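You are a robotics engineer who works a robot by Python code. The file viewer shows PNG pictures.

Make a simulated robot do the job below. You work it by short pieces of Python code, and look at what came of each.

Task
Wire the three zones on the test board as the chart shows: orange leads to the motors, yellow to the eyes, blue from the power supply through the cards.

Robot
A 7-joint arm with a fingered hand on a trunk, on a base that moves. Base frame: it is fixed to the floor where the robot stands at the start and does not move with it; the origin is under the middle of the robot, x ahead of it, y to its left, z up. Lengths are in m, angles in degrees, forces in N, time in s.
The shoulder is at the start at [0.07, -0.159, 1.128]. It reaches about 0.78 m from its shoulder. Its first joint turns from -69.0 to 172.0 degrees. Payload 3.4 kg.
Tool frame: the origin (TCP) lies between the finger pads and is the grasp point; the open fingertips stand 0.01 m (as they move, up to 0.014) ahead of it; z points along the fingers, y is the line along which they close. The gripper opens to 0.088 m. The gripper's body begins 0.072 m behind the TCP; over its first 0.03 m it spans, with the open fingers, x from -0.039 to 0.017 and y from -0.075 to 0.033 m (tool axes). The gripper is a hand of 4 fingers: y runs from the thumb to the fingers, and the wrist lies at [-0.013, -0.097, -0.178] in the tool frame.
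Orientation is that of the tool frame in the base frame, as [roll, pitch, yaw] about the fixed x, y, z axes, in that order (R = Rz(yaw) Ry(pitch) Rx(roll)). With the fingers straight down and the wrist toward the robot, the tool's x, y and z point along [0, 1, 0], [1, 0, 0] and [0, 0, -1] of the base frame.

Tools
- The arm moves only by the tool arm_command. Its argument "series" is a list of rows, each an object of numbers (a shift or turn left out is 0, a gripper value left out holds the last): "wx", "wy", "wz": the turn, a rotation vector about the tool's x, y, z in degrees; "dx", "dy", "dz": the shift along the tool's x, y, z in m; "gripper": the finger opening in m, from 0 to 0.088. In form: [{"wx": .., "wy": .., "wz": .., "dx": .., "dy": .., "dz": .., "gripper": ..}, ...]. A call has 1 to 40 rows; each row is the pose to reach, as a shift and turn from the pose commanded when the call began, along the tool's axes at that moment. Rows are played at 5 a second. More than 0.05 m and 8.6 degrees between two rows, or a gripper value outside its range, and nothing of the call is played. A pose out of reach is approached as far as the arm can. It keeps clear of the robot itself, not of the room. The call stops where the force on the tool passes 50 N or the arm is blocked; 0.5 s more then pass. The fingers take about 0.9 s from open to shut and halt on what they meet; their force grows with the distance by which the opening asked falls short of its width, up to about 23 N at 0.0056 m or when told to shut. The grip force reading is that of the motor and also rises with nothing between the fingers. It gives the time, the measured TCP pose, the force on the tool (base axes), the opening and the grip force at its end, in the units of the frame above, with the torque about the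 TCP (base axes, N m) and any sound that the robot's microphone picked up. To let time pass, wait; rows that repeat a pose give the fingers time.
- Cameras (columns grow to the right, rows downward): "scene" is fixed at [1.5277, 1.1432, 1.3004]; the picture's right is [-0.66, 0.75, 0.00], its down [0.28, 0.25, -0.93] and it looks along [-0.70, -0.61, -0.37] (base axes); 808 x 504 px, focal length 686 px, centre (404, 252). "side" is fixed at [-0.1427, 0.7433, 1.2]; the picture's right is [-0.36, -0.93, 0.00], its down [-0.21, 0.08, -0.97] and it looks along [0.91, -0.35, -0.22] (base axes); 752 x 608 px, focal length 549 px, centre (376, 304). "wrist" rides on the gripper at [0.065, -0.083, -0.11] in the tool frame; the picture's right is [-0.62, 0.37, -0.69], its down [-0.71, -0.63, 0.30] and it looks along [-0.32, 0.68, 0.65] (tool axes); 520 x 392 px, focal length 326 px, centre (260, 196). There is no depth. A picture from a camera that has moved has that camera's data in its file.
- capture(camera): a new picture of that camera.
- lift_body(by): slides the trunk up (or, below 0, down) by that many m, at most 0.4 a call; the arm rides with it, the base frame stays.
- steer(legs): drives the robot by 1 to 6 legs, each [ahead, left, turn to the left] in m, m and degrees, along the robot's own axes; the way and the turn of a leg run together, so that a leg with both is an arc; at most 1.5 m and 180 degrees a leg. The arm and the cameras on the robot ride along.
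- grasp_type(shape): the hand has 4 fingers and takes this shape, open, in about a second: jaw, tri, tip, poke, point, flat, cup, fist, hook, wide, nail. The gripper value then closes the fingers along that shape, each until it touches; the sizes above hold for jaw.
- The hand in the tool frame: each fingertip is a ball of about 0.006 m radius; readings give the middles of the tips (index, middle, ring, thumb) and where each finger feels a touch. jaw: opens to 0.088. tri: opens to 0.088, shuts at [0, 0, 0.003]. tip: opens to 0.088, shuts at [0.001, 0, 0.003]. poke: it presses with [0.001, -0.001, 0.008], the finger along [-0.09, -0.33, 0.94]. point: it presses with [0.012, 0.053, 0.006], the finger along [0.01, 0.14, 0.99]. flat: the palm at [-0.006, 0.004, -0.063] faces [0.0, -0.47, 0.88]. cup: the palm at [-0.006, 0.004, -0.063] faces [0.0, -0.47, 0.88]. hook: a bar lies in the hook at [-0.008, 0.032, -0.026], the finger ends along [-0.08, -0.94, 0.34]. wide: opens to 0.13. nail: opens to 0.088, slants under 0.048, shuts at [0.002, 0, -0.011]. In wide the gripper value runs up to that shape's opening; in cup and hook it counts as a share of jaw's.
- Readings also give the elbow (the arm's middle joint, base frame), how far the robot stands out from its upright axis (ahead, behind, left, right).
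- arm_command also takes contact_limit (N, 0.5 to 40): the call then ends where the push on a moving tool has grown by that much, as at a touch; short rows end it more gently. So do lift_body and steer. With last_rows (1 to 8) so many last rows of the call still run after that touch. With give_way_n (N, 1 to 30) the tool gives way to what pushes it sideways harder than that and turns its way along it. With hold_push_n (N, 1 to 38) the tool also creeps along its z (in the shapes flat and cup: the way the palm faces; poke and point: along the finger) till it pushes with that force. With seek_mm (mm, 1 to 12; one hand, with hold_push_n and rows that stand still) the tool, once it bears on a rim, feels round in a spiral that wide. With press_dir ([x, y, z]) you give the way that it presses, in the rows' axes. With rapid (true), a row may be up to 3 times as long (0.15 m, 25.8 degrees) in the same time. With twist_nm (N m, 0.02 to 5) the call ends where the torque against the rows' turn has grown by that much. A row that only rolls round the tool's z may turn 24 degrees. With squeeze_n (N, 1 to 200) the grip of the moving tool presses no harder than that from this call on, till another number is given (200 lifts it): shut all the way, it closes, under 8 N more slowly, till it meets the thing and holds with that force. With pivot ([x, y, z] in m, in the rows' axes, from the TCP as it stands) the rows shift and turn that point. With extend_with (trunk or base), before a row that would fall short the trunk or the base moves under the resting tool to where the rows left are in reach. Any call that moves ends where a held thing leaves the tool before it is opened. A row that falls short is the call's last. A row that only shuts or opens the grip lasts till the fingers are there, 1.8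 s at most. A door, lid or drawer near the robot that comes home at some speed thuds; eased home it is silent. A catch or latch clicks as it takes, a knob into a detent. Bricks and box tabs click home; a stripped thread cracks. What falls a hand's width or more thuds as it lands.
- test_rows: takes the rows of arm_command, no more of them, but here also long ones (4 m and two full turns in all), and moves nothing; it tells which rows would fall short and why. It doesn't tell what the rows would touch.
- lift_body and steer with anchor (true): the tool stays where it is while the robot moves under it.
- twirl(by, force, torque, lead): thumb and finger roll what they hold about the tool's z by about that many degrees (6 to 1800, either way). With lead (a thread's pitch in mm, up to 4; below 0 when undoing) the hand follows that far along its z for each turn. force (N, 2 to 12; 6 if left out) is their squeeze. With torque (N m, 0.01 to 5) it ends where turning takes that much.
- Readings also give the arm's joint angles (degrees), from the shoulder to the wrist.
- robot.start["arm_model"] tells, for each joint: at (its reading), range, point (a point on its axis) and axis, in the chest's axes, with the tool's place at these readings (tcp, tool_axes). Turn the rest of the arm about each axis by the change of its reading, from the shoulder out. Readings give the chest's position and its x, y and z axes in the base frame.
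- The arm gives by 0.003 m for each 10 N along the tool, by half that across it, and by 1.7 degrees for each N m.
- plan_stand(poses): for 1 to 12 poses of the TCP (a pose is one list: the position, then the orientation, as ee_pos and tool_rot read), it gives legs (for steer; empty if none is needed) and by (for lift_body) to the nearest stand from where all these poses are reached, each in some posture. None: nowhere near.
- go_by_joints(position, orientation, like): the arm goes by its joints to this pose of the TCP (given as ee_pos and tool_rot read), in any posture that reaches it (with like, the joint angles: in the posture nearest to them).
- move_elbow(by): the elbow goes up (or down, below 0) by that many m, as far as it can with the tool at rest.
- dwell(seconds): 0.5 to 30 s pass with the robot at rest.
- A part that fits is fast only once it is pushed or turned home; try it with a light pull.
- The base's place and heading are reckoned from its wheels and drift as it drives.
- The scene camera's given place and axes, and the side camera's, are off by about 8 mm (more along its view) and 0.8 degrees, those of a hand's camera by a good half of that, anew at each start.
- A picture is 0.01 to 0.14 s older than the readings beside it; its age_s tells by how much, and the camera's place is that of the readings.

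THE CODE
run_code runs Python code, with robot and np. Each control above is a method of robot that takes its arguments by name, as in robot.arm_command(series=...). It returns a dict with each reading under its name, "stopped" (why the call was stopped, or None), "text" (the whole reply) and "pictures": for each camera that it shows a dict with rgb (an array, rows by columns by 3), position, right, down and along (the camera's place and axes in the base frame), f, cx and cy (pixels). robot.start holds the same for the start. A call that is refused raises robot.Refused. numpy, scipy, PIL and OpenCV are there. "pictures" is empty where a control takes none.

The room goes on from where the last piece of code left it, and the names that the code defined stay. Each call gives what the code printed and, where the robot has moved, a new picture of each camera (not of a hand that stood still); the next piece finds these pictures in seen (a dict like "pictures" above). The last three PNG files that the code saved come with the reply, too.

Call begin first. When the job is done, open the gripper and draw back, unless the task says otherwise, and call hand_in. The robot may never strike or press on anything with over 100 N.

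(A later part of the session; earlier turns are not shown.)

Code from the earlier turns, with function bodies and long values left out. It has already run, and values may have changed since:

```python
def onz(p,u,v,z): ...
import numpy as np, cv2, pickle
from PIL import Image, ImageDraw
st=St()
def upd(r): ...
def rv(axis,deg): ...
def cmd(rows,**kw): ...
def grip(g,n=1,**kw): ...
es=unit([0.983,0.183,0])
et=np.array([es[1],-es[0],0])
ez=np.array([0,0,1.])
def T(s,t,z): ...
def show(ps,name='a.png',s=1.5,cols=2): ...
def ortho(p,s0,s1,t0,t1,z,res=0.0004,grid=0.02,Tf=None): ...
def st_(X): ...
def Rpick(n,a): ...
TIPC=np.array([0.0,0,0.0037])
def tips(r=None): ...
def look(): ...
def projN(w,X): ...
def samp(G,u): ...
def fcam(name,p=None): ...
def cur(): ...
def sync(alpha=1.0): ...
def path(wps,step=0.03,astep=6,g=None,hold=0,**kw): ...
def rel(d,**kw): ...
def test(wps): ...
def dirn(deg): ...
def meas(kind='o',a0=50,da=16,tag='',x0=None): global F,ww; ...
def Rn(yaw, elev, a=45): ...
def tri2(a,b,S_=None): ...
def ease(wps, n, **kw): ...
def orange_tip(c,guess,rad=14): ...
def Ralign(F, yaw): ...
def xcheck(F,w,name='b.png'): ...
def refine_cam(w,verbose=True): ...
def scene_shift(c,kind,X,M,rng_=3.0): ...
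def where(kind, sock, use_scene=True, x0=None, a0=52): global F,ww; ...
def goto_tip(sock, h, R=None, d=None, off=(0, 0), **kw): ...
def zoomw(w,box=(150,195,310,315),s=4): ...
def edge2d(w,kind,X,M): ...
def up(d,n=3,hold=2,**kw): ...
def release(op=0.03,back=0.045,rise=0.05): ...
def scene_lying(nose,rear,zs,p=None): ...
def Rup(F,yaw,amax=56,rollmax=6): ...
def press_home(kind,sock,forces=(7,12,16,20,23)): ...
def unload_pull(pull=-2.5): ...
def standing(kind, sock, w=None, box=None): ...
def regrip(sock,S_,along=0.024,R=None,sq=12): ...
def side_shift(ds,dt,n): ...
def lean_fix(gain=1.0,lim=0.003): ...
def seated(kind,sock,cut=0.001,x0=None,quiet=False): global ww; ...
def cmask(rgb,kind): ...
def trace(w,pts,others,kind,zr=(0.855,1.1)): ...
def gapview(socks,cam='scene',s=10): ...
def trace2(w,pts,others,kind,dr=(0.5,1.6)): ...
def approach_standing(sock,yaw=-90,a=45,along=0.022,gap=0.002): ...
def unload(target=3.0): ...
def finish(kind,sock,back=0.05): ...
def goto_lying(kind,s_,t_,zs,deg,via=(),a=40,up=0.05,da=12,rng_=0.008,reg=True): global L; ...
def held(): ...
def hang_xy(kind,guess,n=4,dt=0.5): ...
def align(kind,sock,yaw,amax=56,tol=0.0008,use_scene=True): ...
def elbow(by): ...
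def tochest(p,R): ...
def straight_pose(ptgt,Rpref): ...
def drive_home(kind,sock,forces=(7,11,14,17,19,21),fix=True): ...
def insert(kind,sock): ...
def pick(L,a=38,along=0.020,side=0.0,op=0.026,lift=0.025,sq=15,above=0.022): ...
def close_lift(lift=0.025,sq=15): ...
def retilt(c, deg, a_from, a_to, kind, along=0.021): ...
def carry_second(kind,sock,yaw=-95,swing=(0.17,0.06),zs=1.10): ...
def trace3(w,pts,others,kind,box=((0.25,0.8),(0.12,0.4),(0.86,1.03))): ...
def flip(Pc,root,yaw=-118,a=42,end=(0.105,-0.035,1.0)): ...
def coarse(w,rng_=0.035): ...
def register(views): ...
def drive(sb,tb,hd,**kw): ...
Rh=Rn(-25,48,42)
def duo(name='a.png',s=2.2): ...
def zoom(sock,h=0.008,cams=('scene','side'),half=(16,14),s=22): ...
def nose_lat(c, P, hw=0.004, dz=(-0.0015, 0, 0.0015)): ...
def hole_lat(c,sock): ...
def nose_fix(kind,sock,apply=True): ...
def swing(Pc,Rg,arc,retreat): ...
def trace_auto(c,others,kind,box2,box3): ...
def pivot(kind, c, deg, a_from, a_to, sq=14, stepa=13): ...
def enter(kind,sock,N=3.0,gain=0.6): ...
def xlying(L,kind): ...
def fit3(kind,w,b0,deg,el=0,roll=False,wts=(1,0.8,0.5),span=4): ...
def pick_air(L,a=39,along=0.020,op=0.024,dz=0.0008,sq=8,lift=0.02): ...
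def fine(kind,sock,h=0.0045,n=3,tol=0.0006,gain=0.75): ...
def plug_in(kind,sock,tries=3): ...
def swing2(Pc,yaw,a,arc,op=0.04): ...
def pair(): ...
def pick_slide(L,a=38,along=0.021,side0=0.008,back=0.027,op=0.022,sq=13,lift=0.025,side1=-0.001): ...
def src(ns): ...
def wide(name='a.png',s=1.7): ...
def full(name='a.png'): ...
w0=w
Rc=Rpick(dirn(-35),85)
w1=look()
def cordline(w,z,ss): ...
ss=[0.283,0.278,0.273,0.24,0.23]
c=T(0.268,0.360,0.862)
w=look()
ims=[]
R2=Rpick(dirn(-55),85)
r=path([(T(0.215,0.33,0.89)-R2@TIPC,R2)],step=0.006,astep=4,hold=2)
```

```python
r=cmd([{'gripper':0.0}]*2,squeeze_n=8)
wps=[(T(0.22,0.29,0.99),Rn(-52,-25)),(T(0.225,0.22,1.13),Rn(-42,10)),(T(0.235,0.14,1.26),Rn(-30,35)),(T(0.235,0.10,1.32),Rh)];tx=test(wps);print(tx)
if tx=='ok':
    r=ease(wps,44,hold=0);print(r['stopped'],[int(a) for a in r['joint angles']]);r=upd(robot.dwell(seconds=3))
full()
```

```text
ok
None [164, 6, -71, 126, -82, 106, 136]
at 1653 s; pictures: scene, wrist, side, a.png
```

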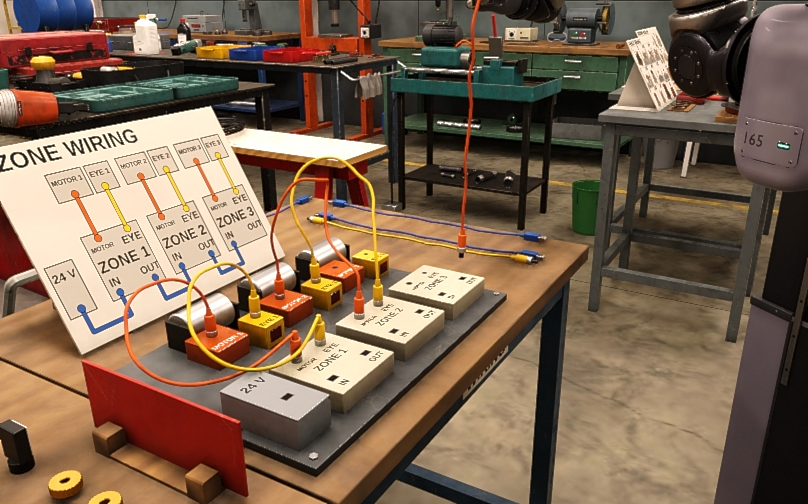

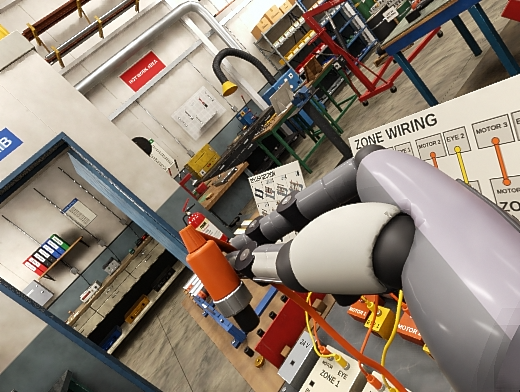

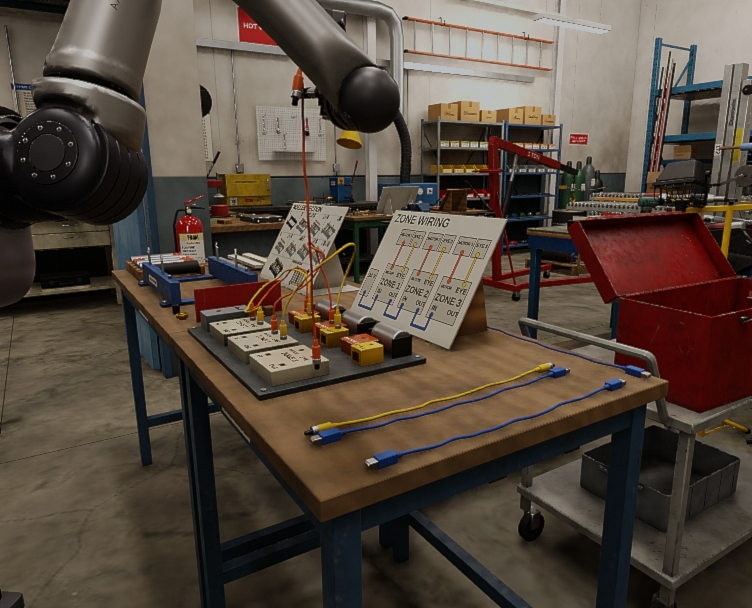

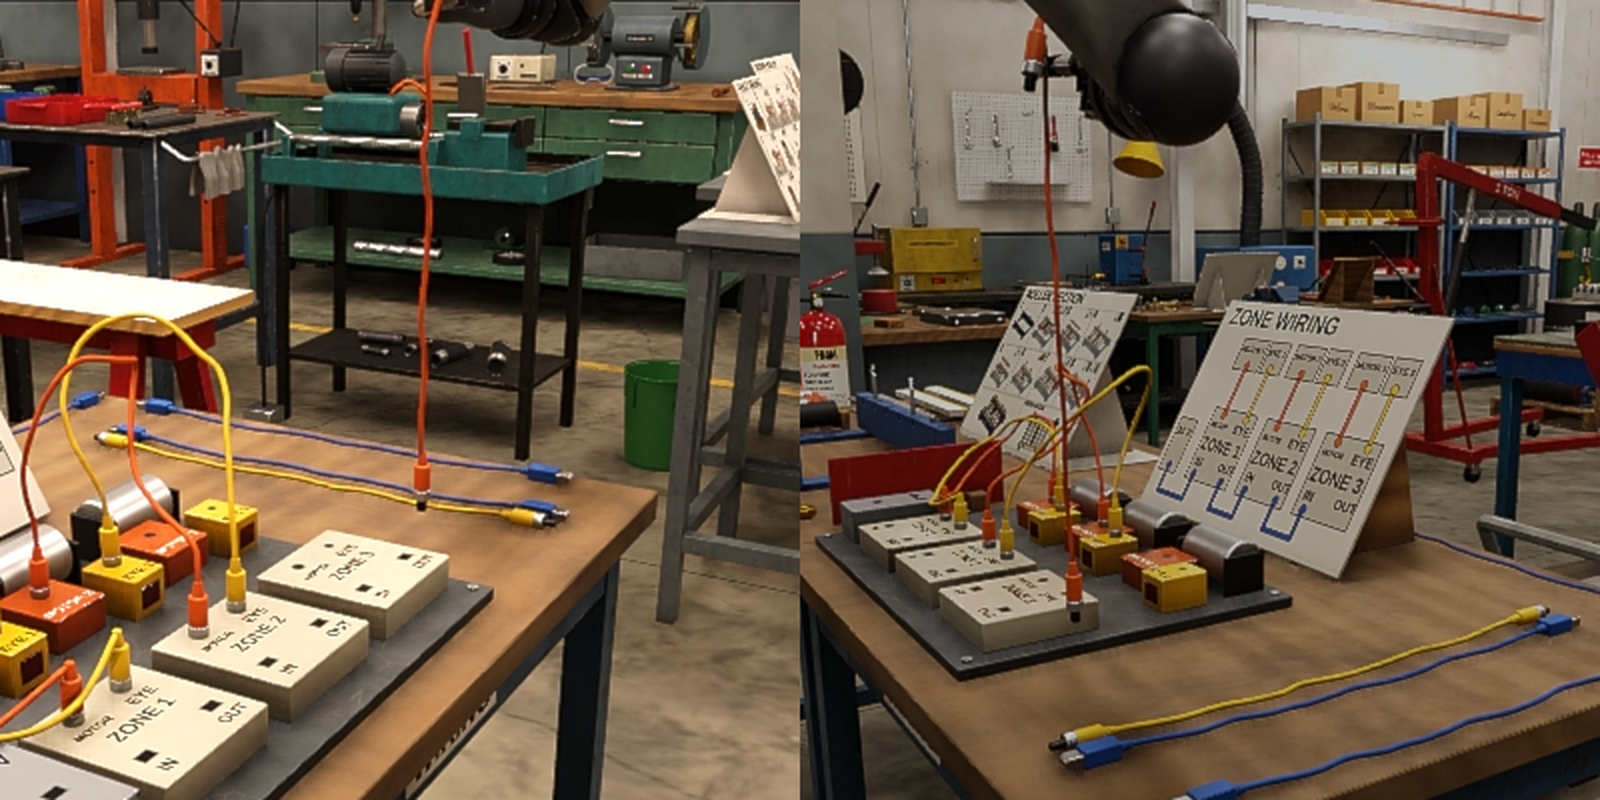

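```python
x,e=tri2((461,258),(317,370));p=st_(cur()[0]);off=x-p;print(np.round(x,4),e,np.round(off,4))
s0=0.228-off[0];z0=0.85-off[2]
w1=[(T(s0,0.035,z0+0.03),Rh)];w2=[(T(s0,0.035,z0),Rh)];w3=[(T(s0,0.23,z0-0.075),Rh)]
w4=[(T(s0,0.32,1.09),Rn(-40,15)),(T(s0,0.38,0.98),Rn(-50,-20)),(T(s0,0.41,0.905),Rn(-55,-50))]
tx=test(w1+w2+w3+w4);print(tx)
if tx=='ok':
    r=ease(w1,14);r=upd(robot.dwell(seconds=2));r=ease(w2,8,hold=2);r=ease(w3,26,hold=2);print(r['stopped'])
full()
```

```text
[0.2626 0.1167 0.8934] [0.0004, 0.0004] [ 0.0275  0.0166 -0.4265]
would fall short: row 5, 6 (row 5: the arm is stretched; short by 0.09 m and 26.0 degrees; another posture of the arm reaches the last pose; with extend_with the robot looks for a place from which the rows are in reach)
at 1656 s; pictures: scene, wrist, side, a.png
```

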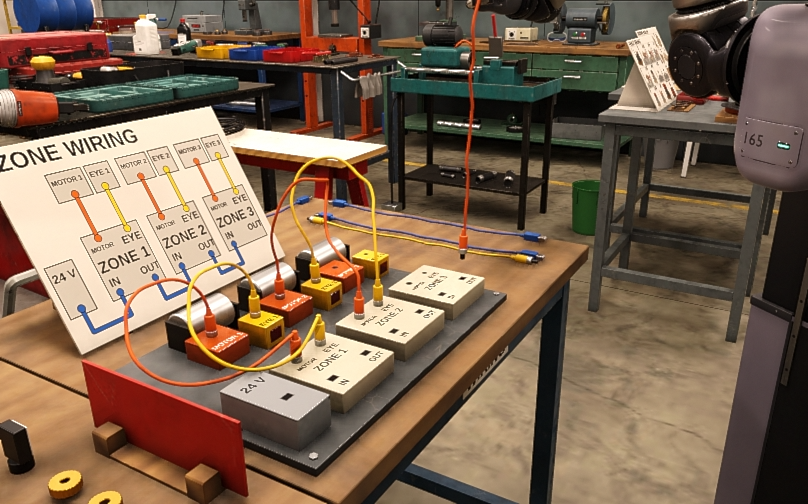

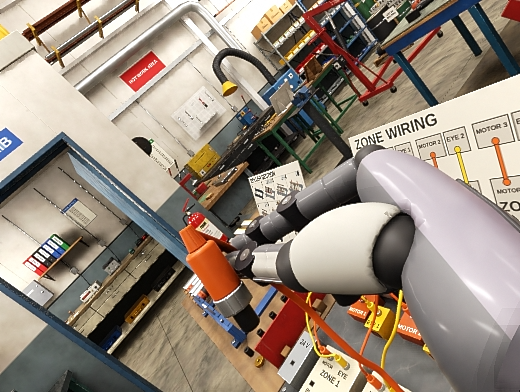

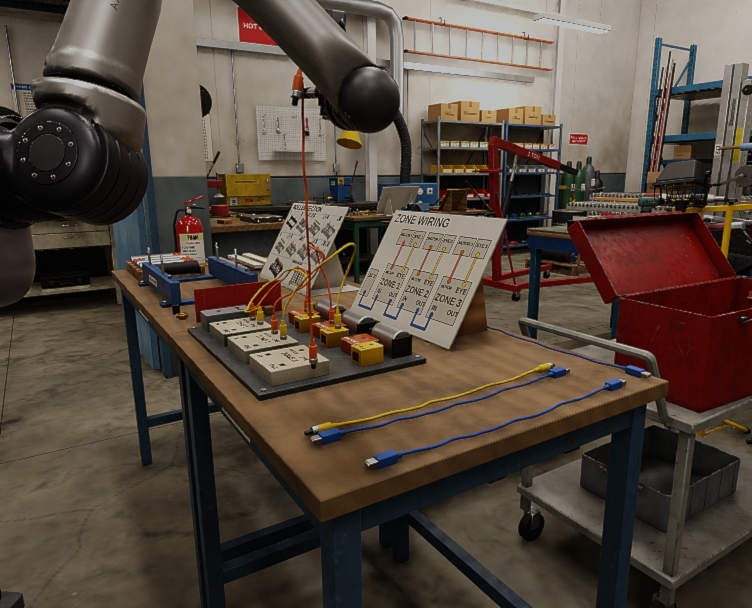

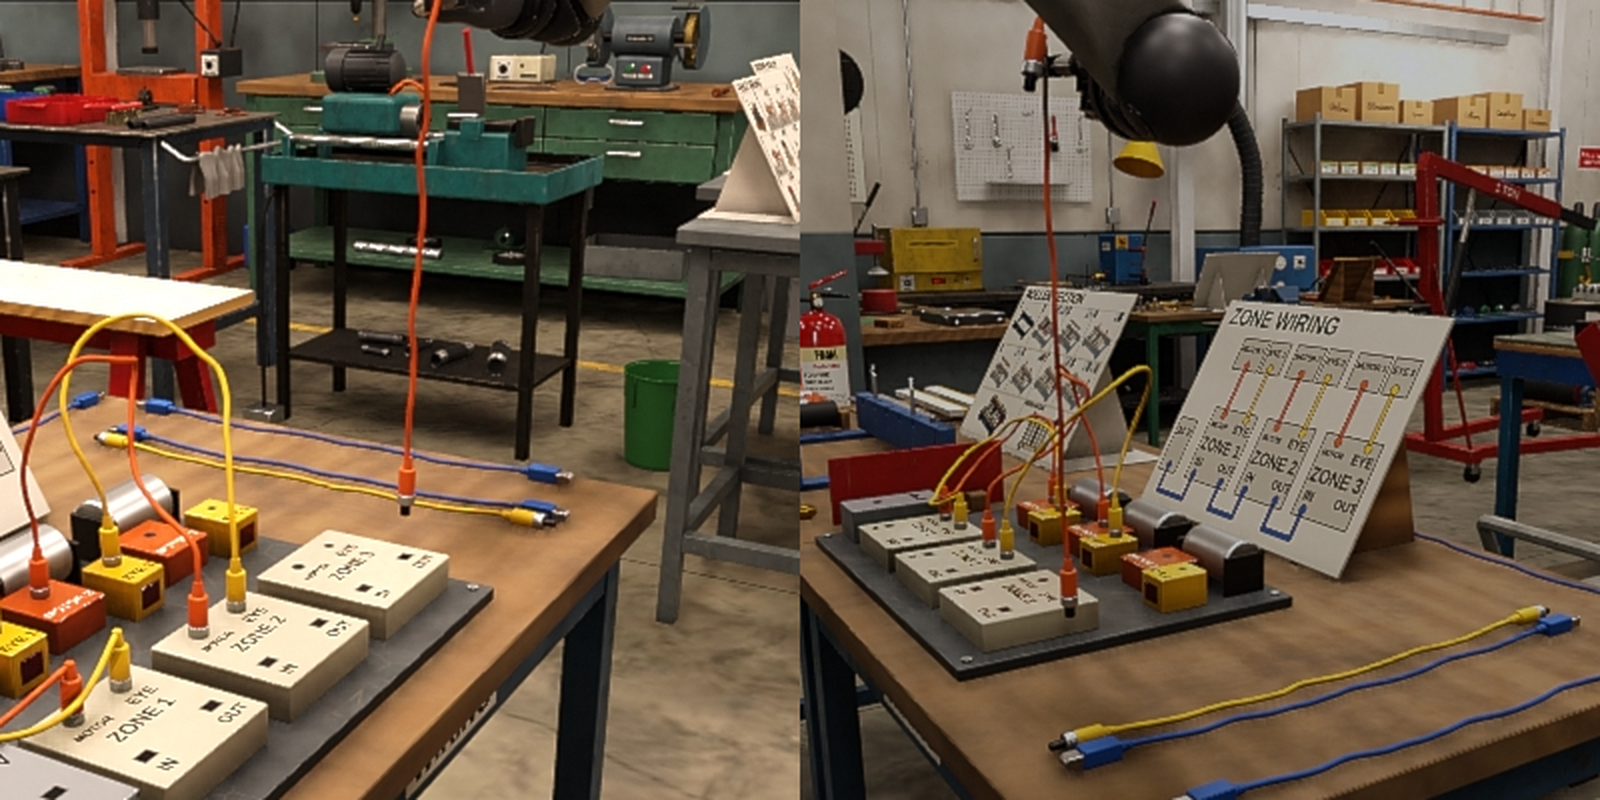

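```python
r=upd(robot.dwell(seconds=6))
s0=0.218
w1=[(T(s0,0.035,z0+0.03),Rh)];w2=[(T(s0,0.035,z0),Rh)];w3=[(T(s0,0.23,z0-0.075),Rh)]
for w4 in ([(T(s0,0.32,1.09),Rn(0,30)),(T(s0,0.39,0.98),Rn(25,15)),(T(s0,0.43,0.90),Rn(45,0))],
           [(T(s0,0.32,1.09),Rn(-10,30)),(T(s0,0.39,0.98),Rn(5,15)),(T(s0,0.43,0.90),Rn(15,0))],
           [(T(s0,0.32,1.09),Rn(-10,20)),(T(s0,0.39,0.98),Rn(5,-5)),(T(s0,0.42,0.90),Rn(15,-25))]):
    print(test(w1+w2+w3+w4))
```

```text
ok
ok
ok
at 1664 s; pictures: scene, wrist, side
```

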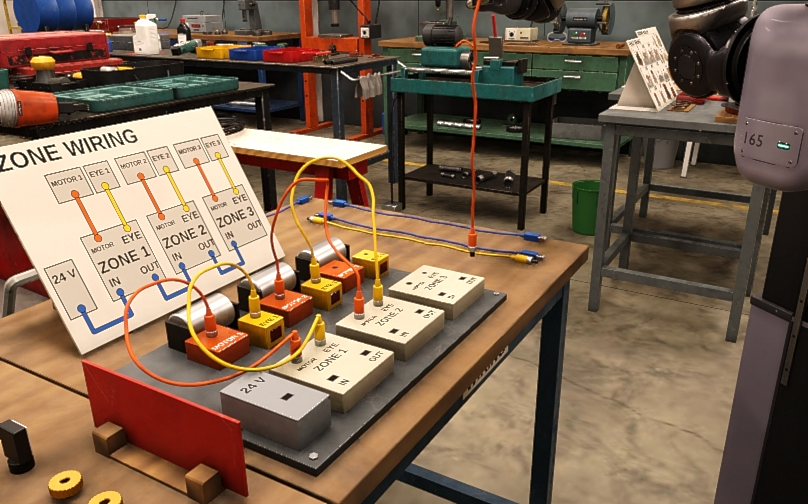

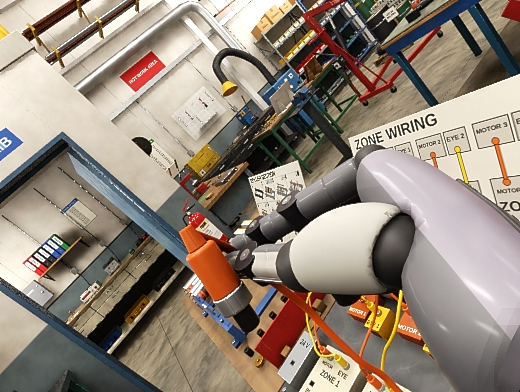

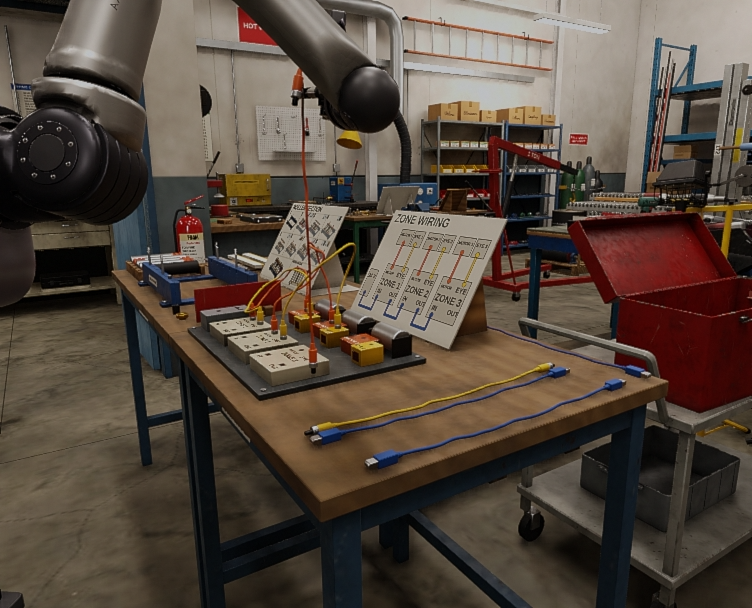

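```python
x,e=tri2((471.5,256),(313,372));p=st_(cur()[0]);off=x-p;print(np.round(x,4),e,np.round(off,4))
w4=[(T(s0,0.32,1.09),Rn(0,30)),(T(s0,0.39,0.98),Rn(25,15)),(T(s0,0.425,0.915),Rn(45,0))]
r=ease(w1,18);r=upd(robot.dwell(seconds=2));r=ease(w2,8,hold=2);r=ease(w3,26,hold=2);print(r['stopped'])
ims=[fcam('side')['rgb'][130:490,230:590]]
r=ease(w4,30,hold=2);print(r['stopped'],[int(a) for a in r['joint angles']])
ims.append(fcam('side')['rgb'][130:490,230:590]);show(ims,s=2.2)
```

```text
[0.2506 0.1036 0.8958] [0.0001, 0.0001] [ 0.0155  0.0034 -0.4241]
None
None [99, 25, -35, 68, 1, 16, 95]
at 1686 s; pictures: scene, wrist, side, a.png
```

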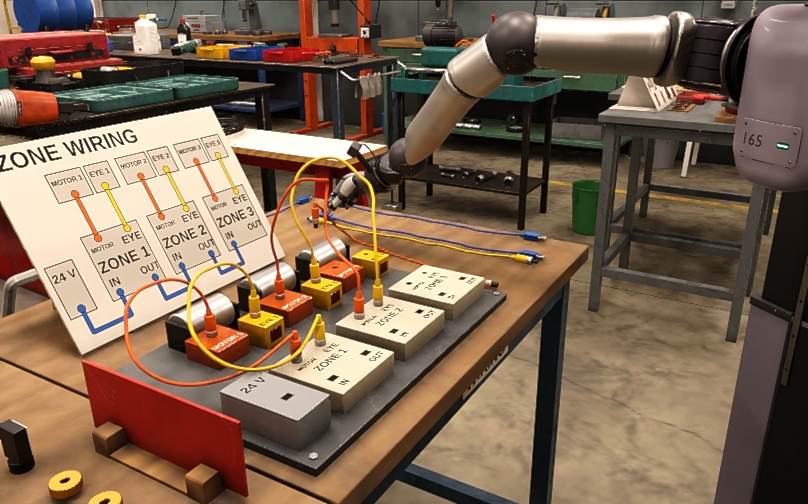

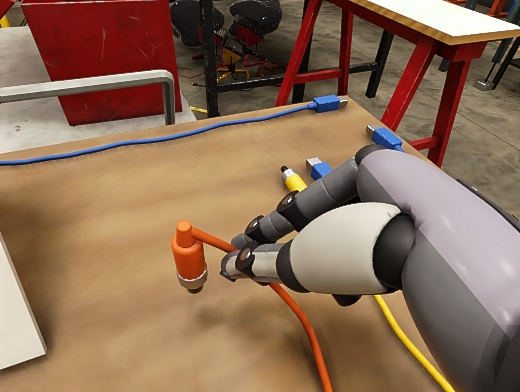

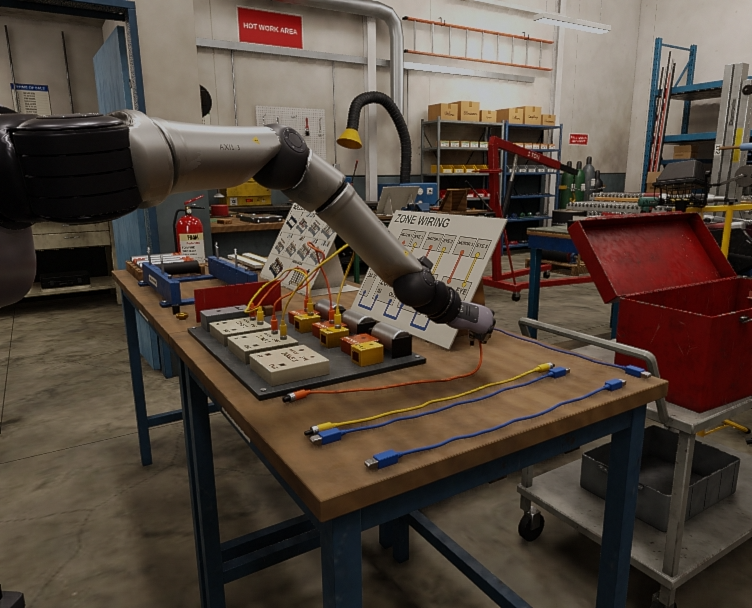

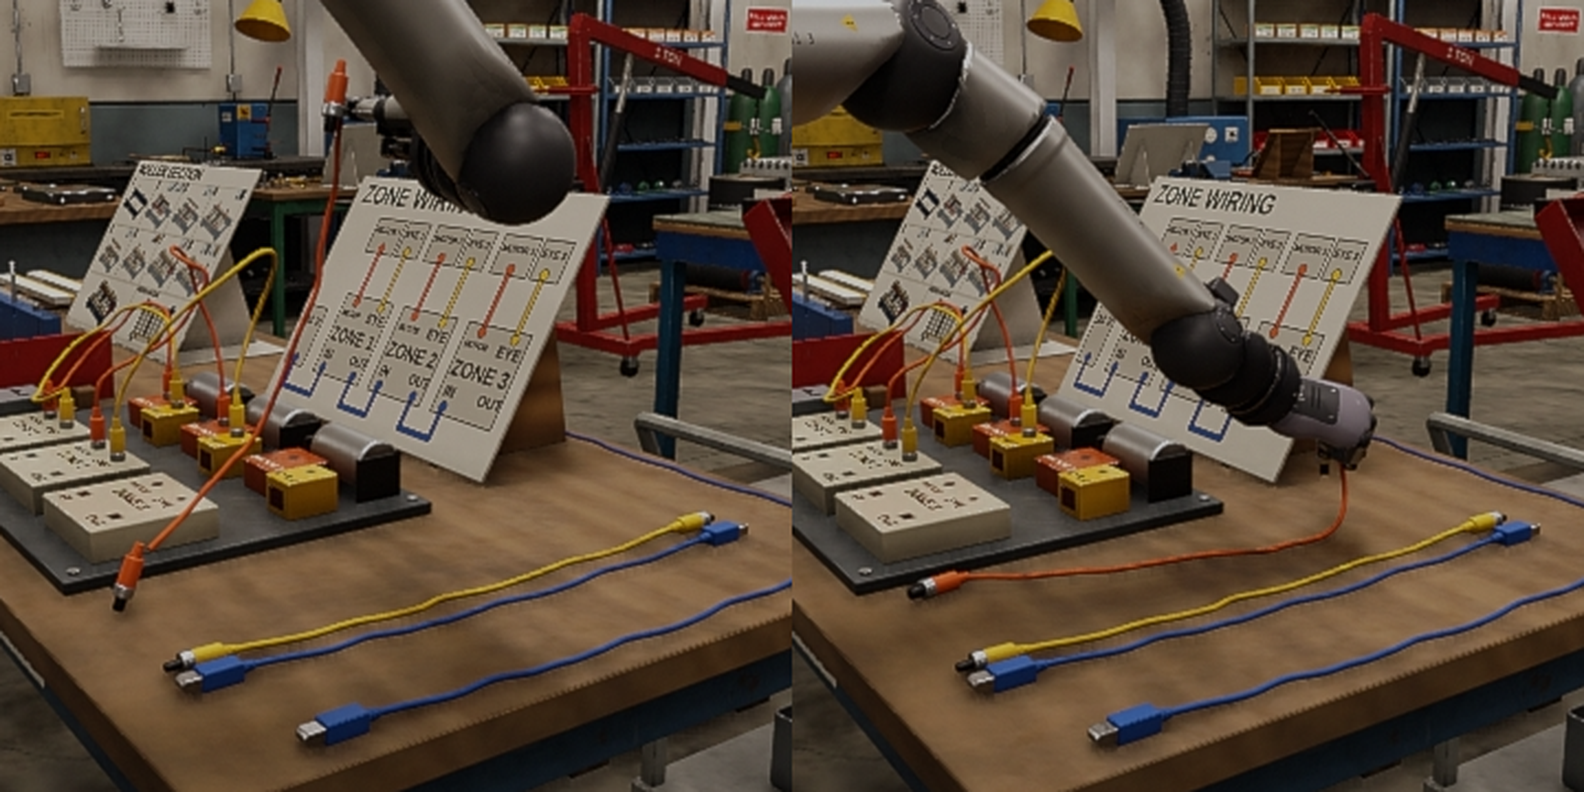

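```python
wps=[(T(0.215,0.44,0.89),Rn(55,-15)),(T(0.215,0.44,0.875),Rn(55,-20))];tx=test(wps);print(tx)
if tx=='ok':
    r=path(wps,step=0.008,astep=4,contact_limit=3,hold=2);print(r['stopped'])
    im1=look()['rgb'];r=cmd([{'gripper':0.03}]*4);sync();im2=look()['rgb']
    r=path([(T(0.205,0.42,0.93),Rn(50,-20))],step=0.01,hold=2);show([im1,im2,look()['rgb']],s=1,cols=3)
```

```text
ok
None
at 1693 s; pictures: scene, wrist, side, a.png
```

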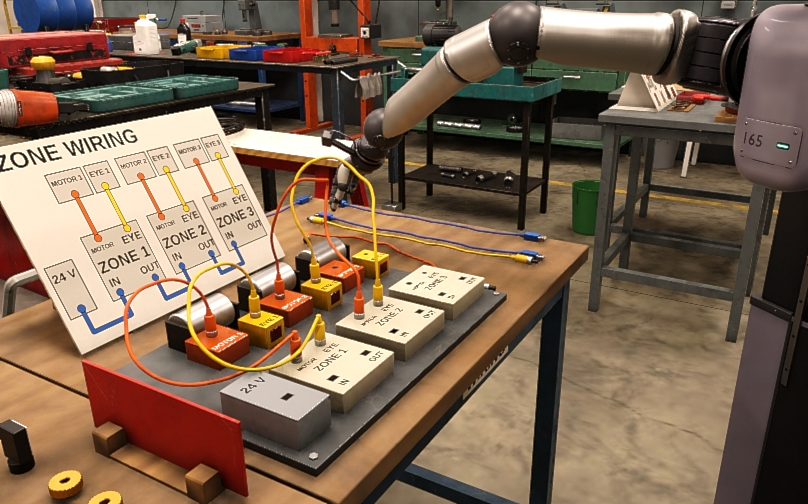

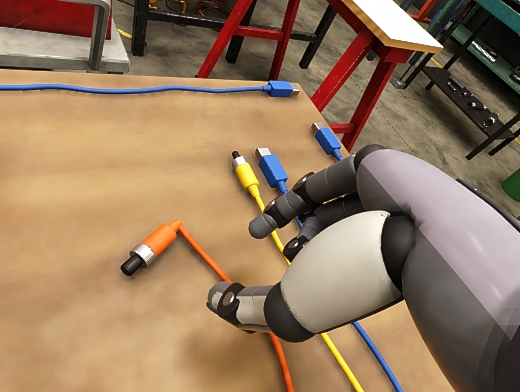

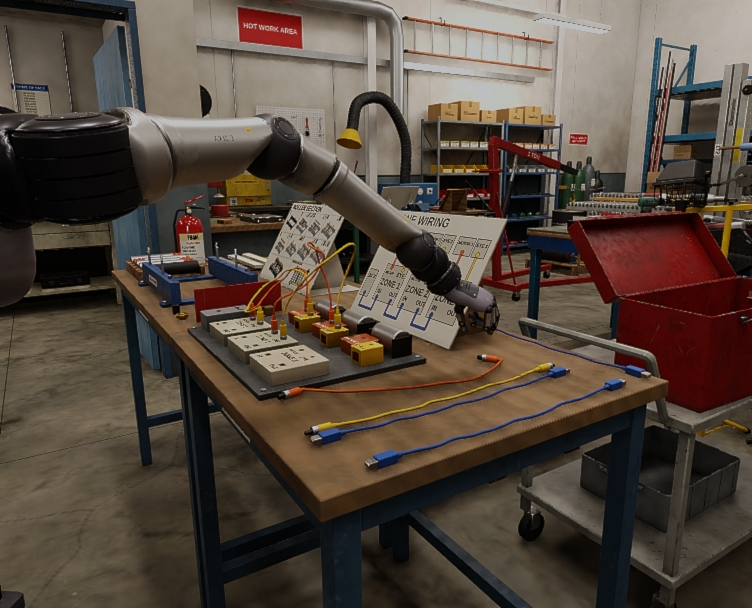

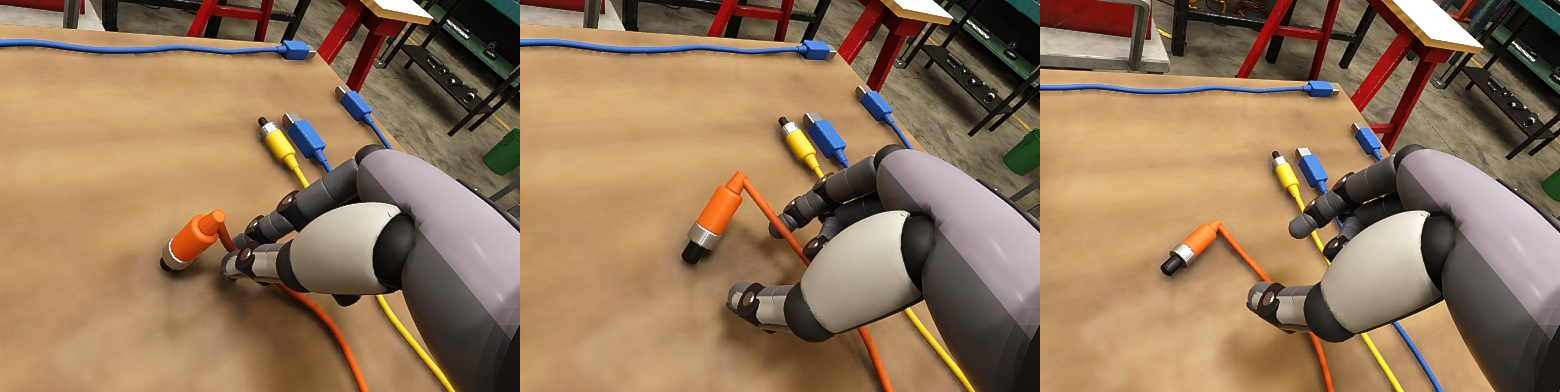

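```python
grip(0.02)
via=[(T(0.21,0.33,0.99),Rn(10,-20)),(T(0.22,0.22,0.99),Rn(-45,-15))]
L=goto_lying('o',0.27,0.075,0.85,-85,via=via,a=38,rng_=0.014,da=20)
print([int(a) for a in st.r['joint angles']])
if L: xlying(L,'o')
```

```text
reg ['tM3', 'tZ3', 'tI3', 'tO3', 'bM3', 'bE2', 'IN3', 'OUT3', 'OUT2'] shift [ 0.3 -0.4  0.1] rms 0.16
lying [ 277.8   75.  -100.8    1.1   -0.    -0.2] score 98
[103, 42, -17, 67, -126, 85, 88]
at 1700 s; pictures: scene, wrist, side, a.png
```

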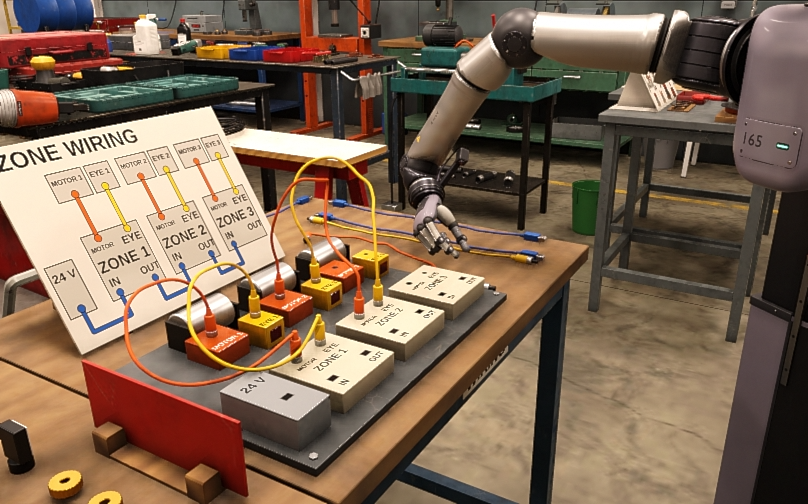

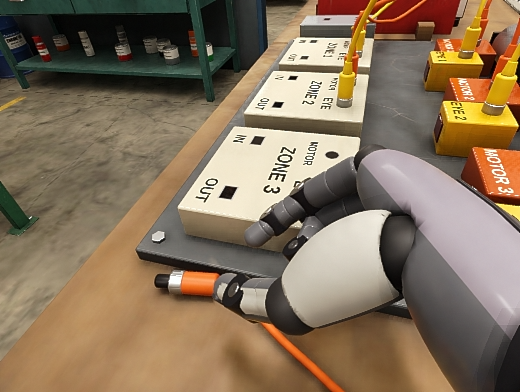

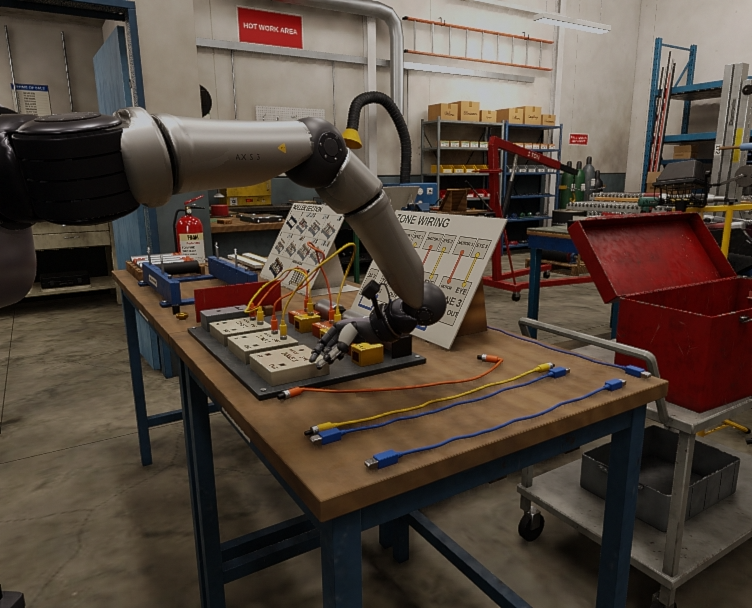

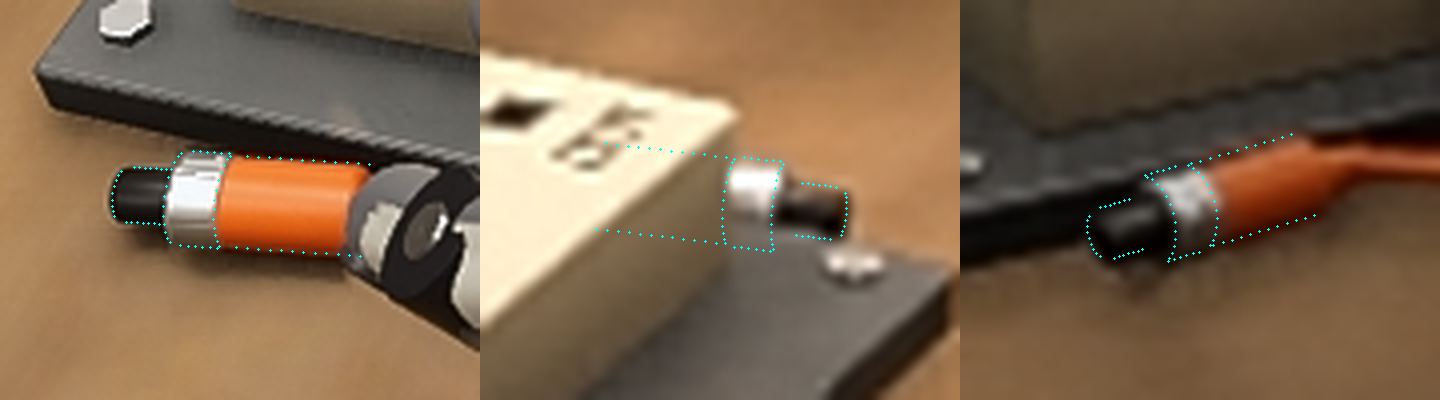

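```python
Rv=Rpick(dirn(-98),75);Rv=rv(dirn(-98),-15)@Rv
print(np.round(np.array([es,et,ez])@Rv,2))
IT=np.array(st.r['fingertips'][0]);print(IT,st.r['fingertips'][3])
def ipose(s_,t_,z_,R): return (T(s_,t_,z_)-R@IT,R)
for nm,v in dict(thumb=st.r['fingertips'][3],pip=[0.005,0.045,-0.03],knuckle=[0.005,0.04,-0.06],ring=[-0.035,0.03,-0.05]).items():
    print(nm,np.round(st_(ipose(0.2915,0.078,0.8675,Rv)[0]+Rv@np.array(v)),4))
print(test([ipose(0.285,0.078,0.90,Rv),ipose(0.2915,0.078,0.8675,Rv),ipose(0.25,0.08,0.86,Rv)]))
```

```text
[[-0.2   0.96  0.21]
 [-0.95 -0.13 -0.29]
 [ 0.25  0.26 -0.93]]
[0.0003 0.0155 0.0028] [-0.0002, -0.0171, 0.0035]
thumb [0.2606 0.0827 0.8583]
pip [0.3118 0.0791 0.9069]
knuckle [0.3007 0.0885 0.9336]
ring [0.3013 0.1249 0.9117]
ok
at 1700 s; pictures: scene, wrist, side
```

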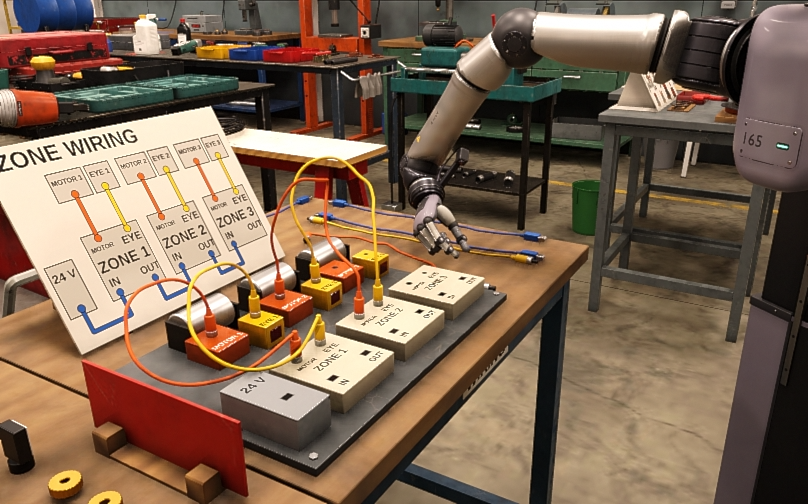

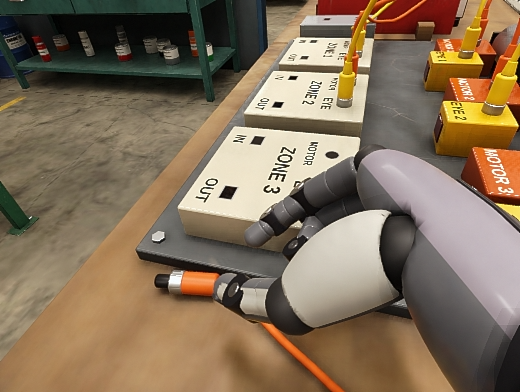

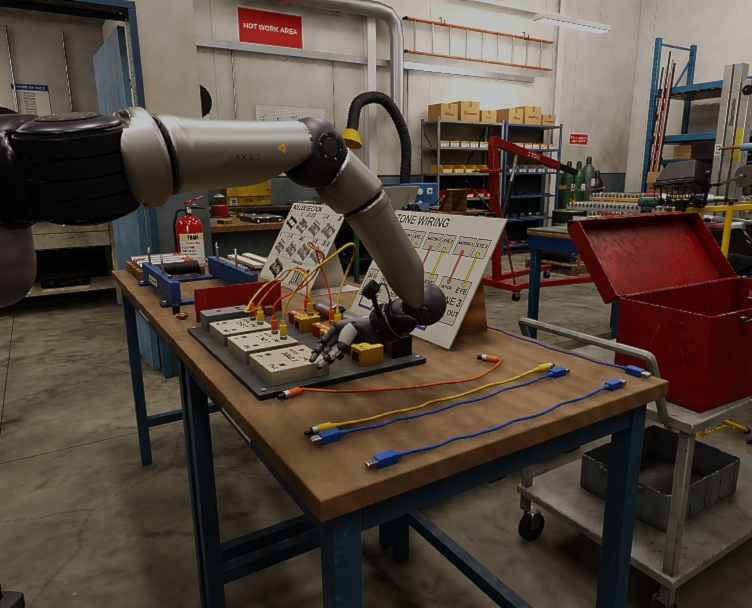

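```python
Rv=rv(dirn(-98),-12)@Rpick(dirn(-98),75);Rv0=Rpick(dirn(-95),70)
r=ease([ipose(0.285,0.078,0.905,Rv)],12,hold=1)
r=path([ipose(0.2915,0.077,0.875,Rv),ipose(0.2915,0.077,0.8675,Rv)],step=0.004,contact_limit=2.5,hold=2);print(r['stopped'],np.round(tips()[[0,3]],4),r.get('touch'))
ims=[look()['rgb']]
r=path([ipose(0.280,0.0775,0.867,Rv),ipose(0.268,0.078,0.8625,rv(dirn(-96),-5)@Rpick(dirn(-96),72))],step=0.003,astep=2,contact_limit=2.5,hold=2);print(r['stopped'],np.round(tips()[[0,3]],4),r.get('touch'))
ims.append(look()['rgb']);show(ims,s=1.5)
```

```text
stopped in row 12: the force on the tool changed by as much as was asked; the commanded pose now lies on the row's line, as far along as the tool got [[0.2931 0.0757 0.8682]
 [0.2617 0.0808 0.861 ]] None
stopped in row 8: the force on the tool changed by as much as was asked; the commanded pose now lies on the row's line, as far along as the tool got [[0.2777 0.0785 0.8688]
 [0.2461 0.0832 0.8622]] [[-0.0009, 0.014, 0.0073], None, None, None]
at 1709 s; pictures: scene, wrist, side, a.png
```

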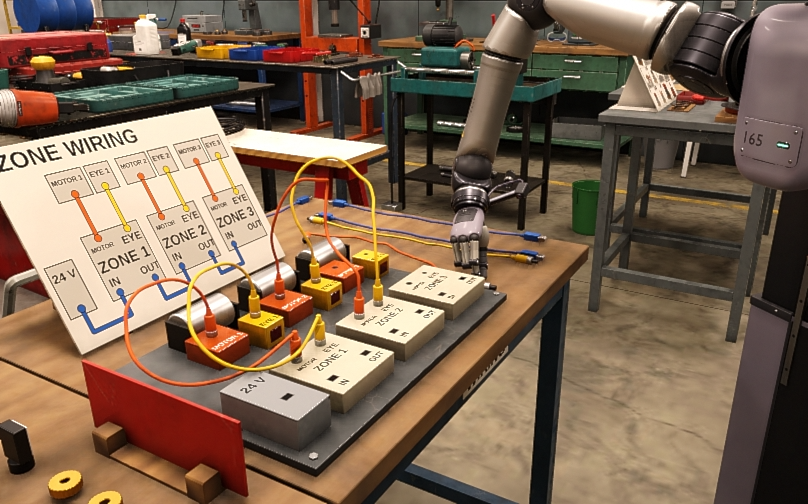

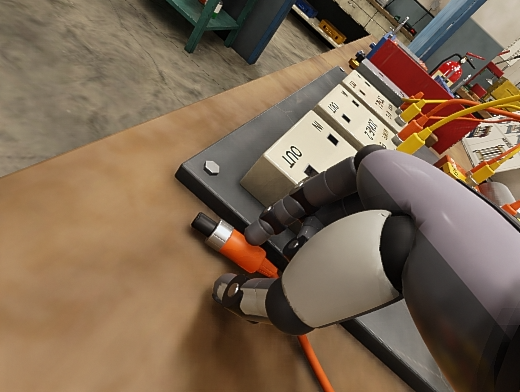

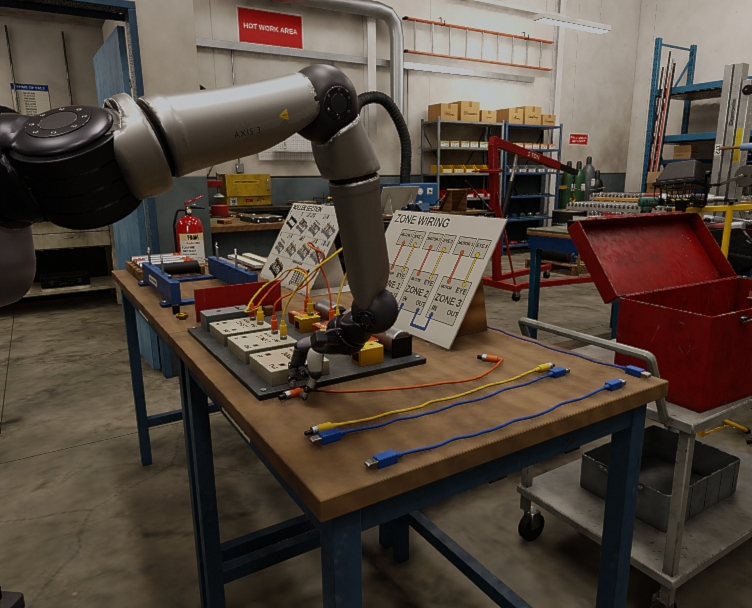

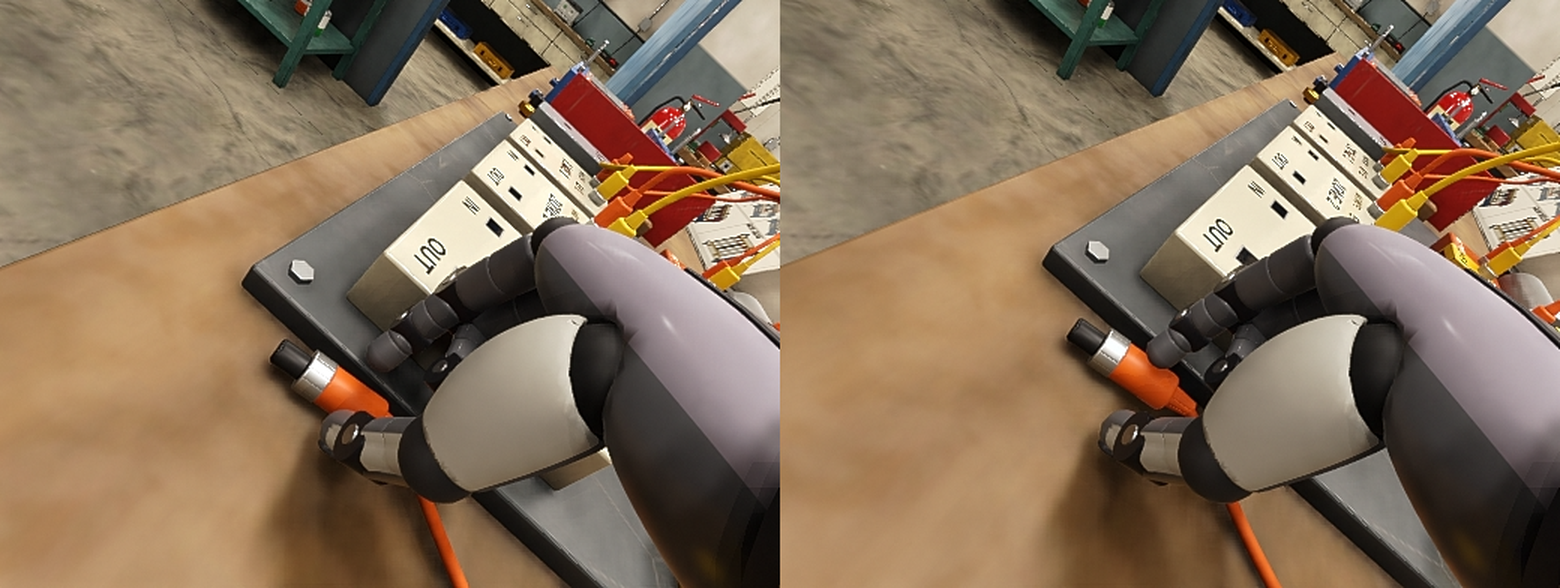

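```python
up(0.04,4,0)
via=[(T(0.23,0.2,0.97),Rn(-60,-20)),(T(0.2,0.35,0.96),Rn(-25,-5))]
x,e=(st_(onz(fcam('side'),479,357,0.857)),st_(onz(fcam('side'),497,360,0.857)));print(np.round(x,3),np.round(e,3))
c=(x+e)/2;dg=np.degrees(np.arctan2(*(x-e)[[1,0]]));print(c,dg)
L=goto_lying('o',c[0],c[1],0.85,-15,via=via,a=38,rng_=0.02,da=30,reg=False)
print([int(a) for a in st.r['joint angles']])
if L: xlying(L,'o')
```

```text
[0.244 0.459 0.857] [0.211 0.476 0.857]
[0.228  0.4673 0.857 ] -26.597355606968144
would fall short: row 3 (row 3: the arm is stretched; short by 0.099 m and 12.0 degrees; no clear posture reaches the last pose from here; it does with the base 0.0 m ahead and -0.2 to the left; with extend_with the robot looks for a place from which the rows are in reach)

[132, 43, -27, 103, -122, 53, 39]
at 1710 s; pictures: scene, wrist, side
```

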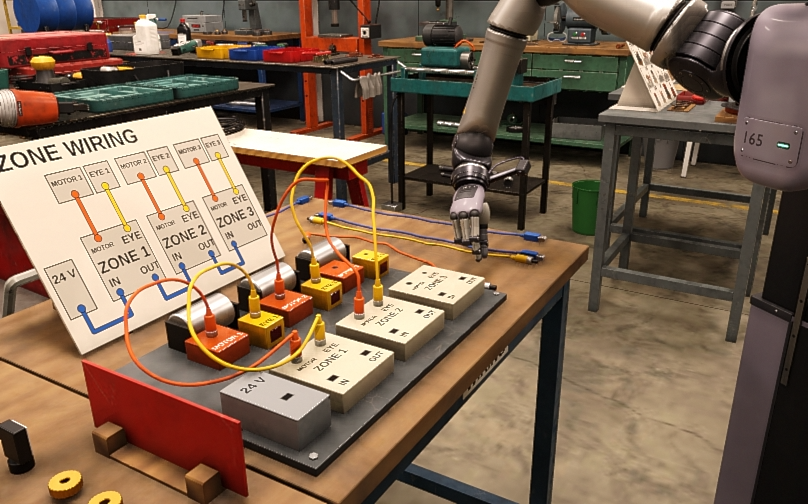

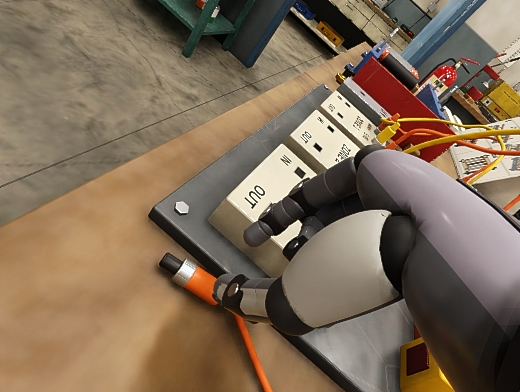

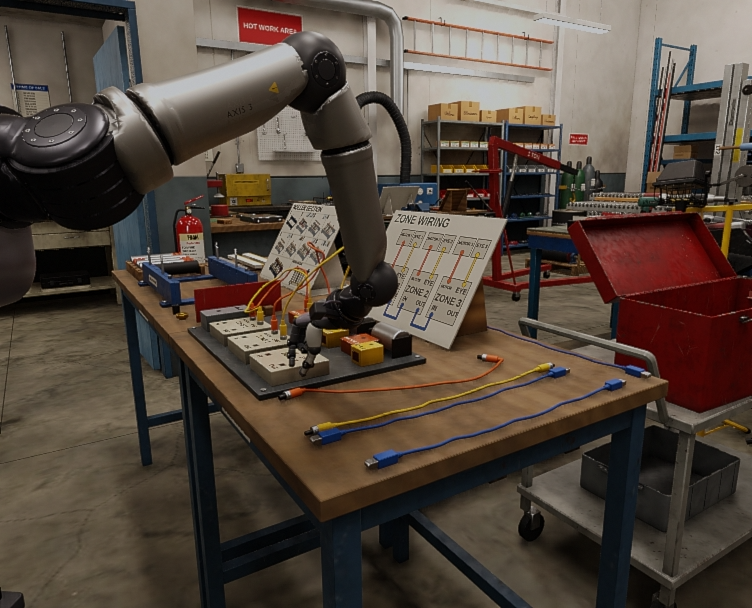

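```python
Rv0=Rpick(dirn(-80),80)
r=ease([(T(0.255,0.19,0.93),Rv0)],12,hold=2);w=refine_cam(look())
Image.fromarray(np.hstack([ortho(w,0.18,0.32,0.03,0.25,0.853,res=0.0003,grid=0.01),ortho(fcam('side'),0.18,0.32,0.03,0.25,0.853,res=0.0003,grid=0.01)])).save('a.png')
```

```text
reg ['tM3', 'tE3', 'tZ3', 'tI3', 'tO3', 'cM3', 'cE3', 'IN3', 'OUT3'] shift [ 0.1 -0.8  0.2] rms 0.22
at 1713 s; pictures: scene, wrist, side, a.png
```

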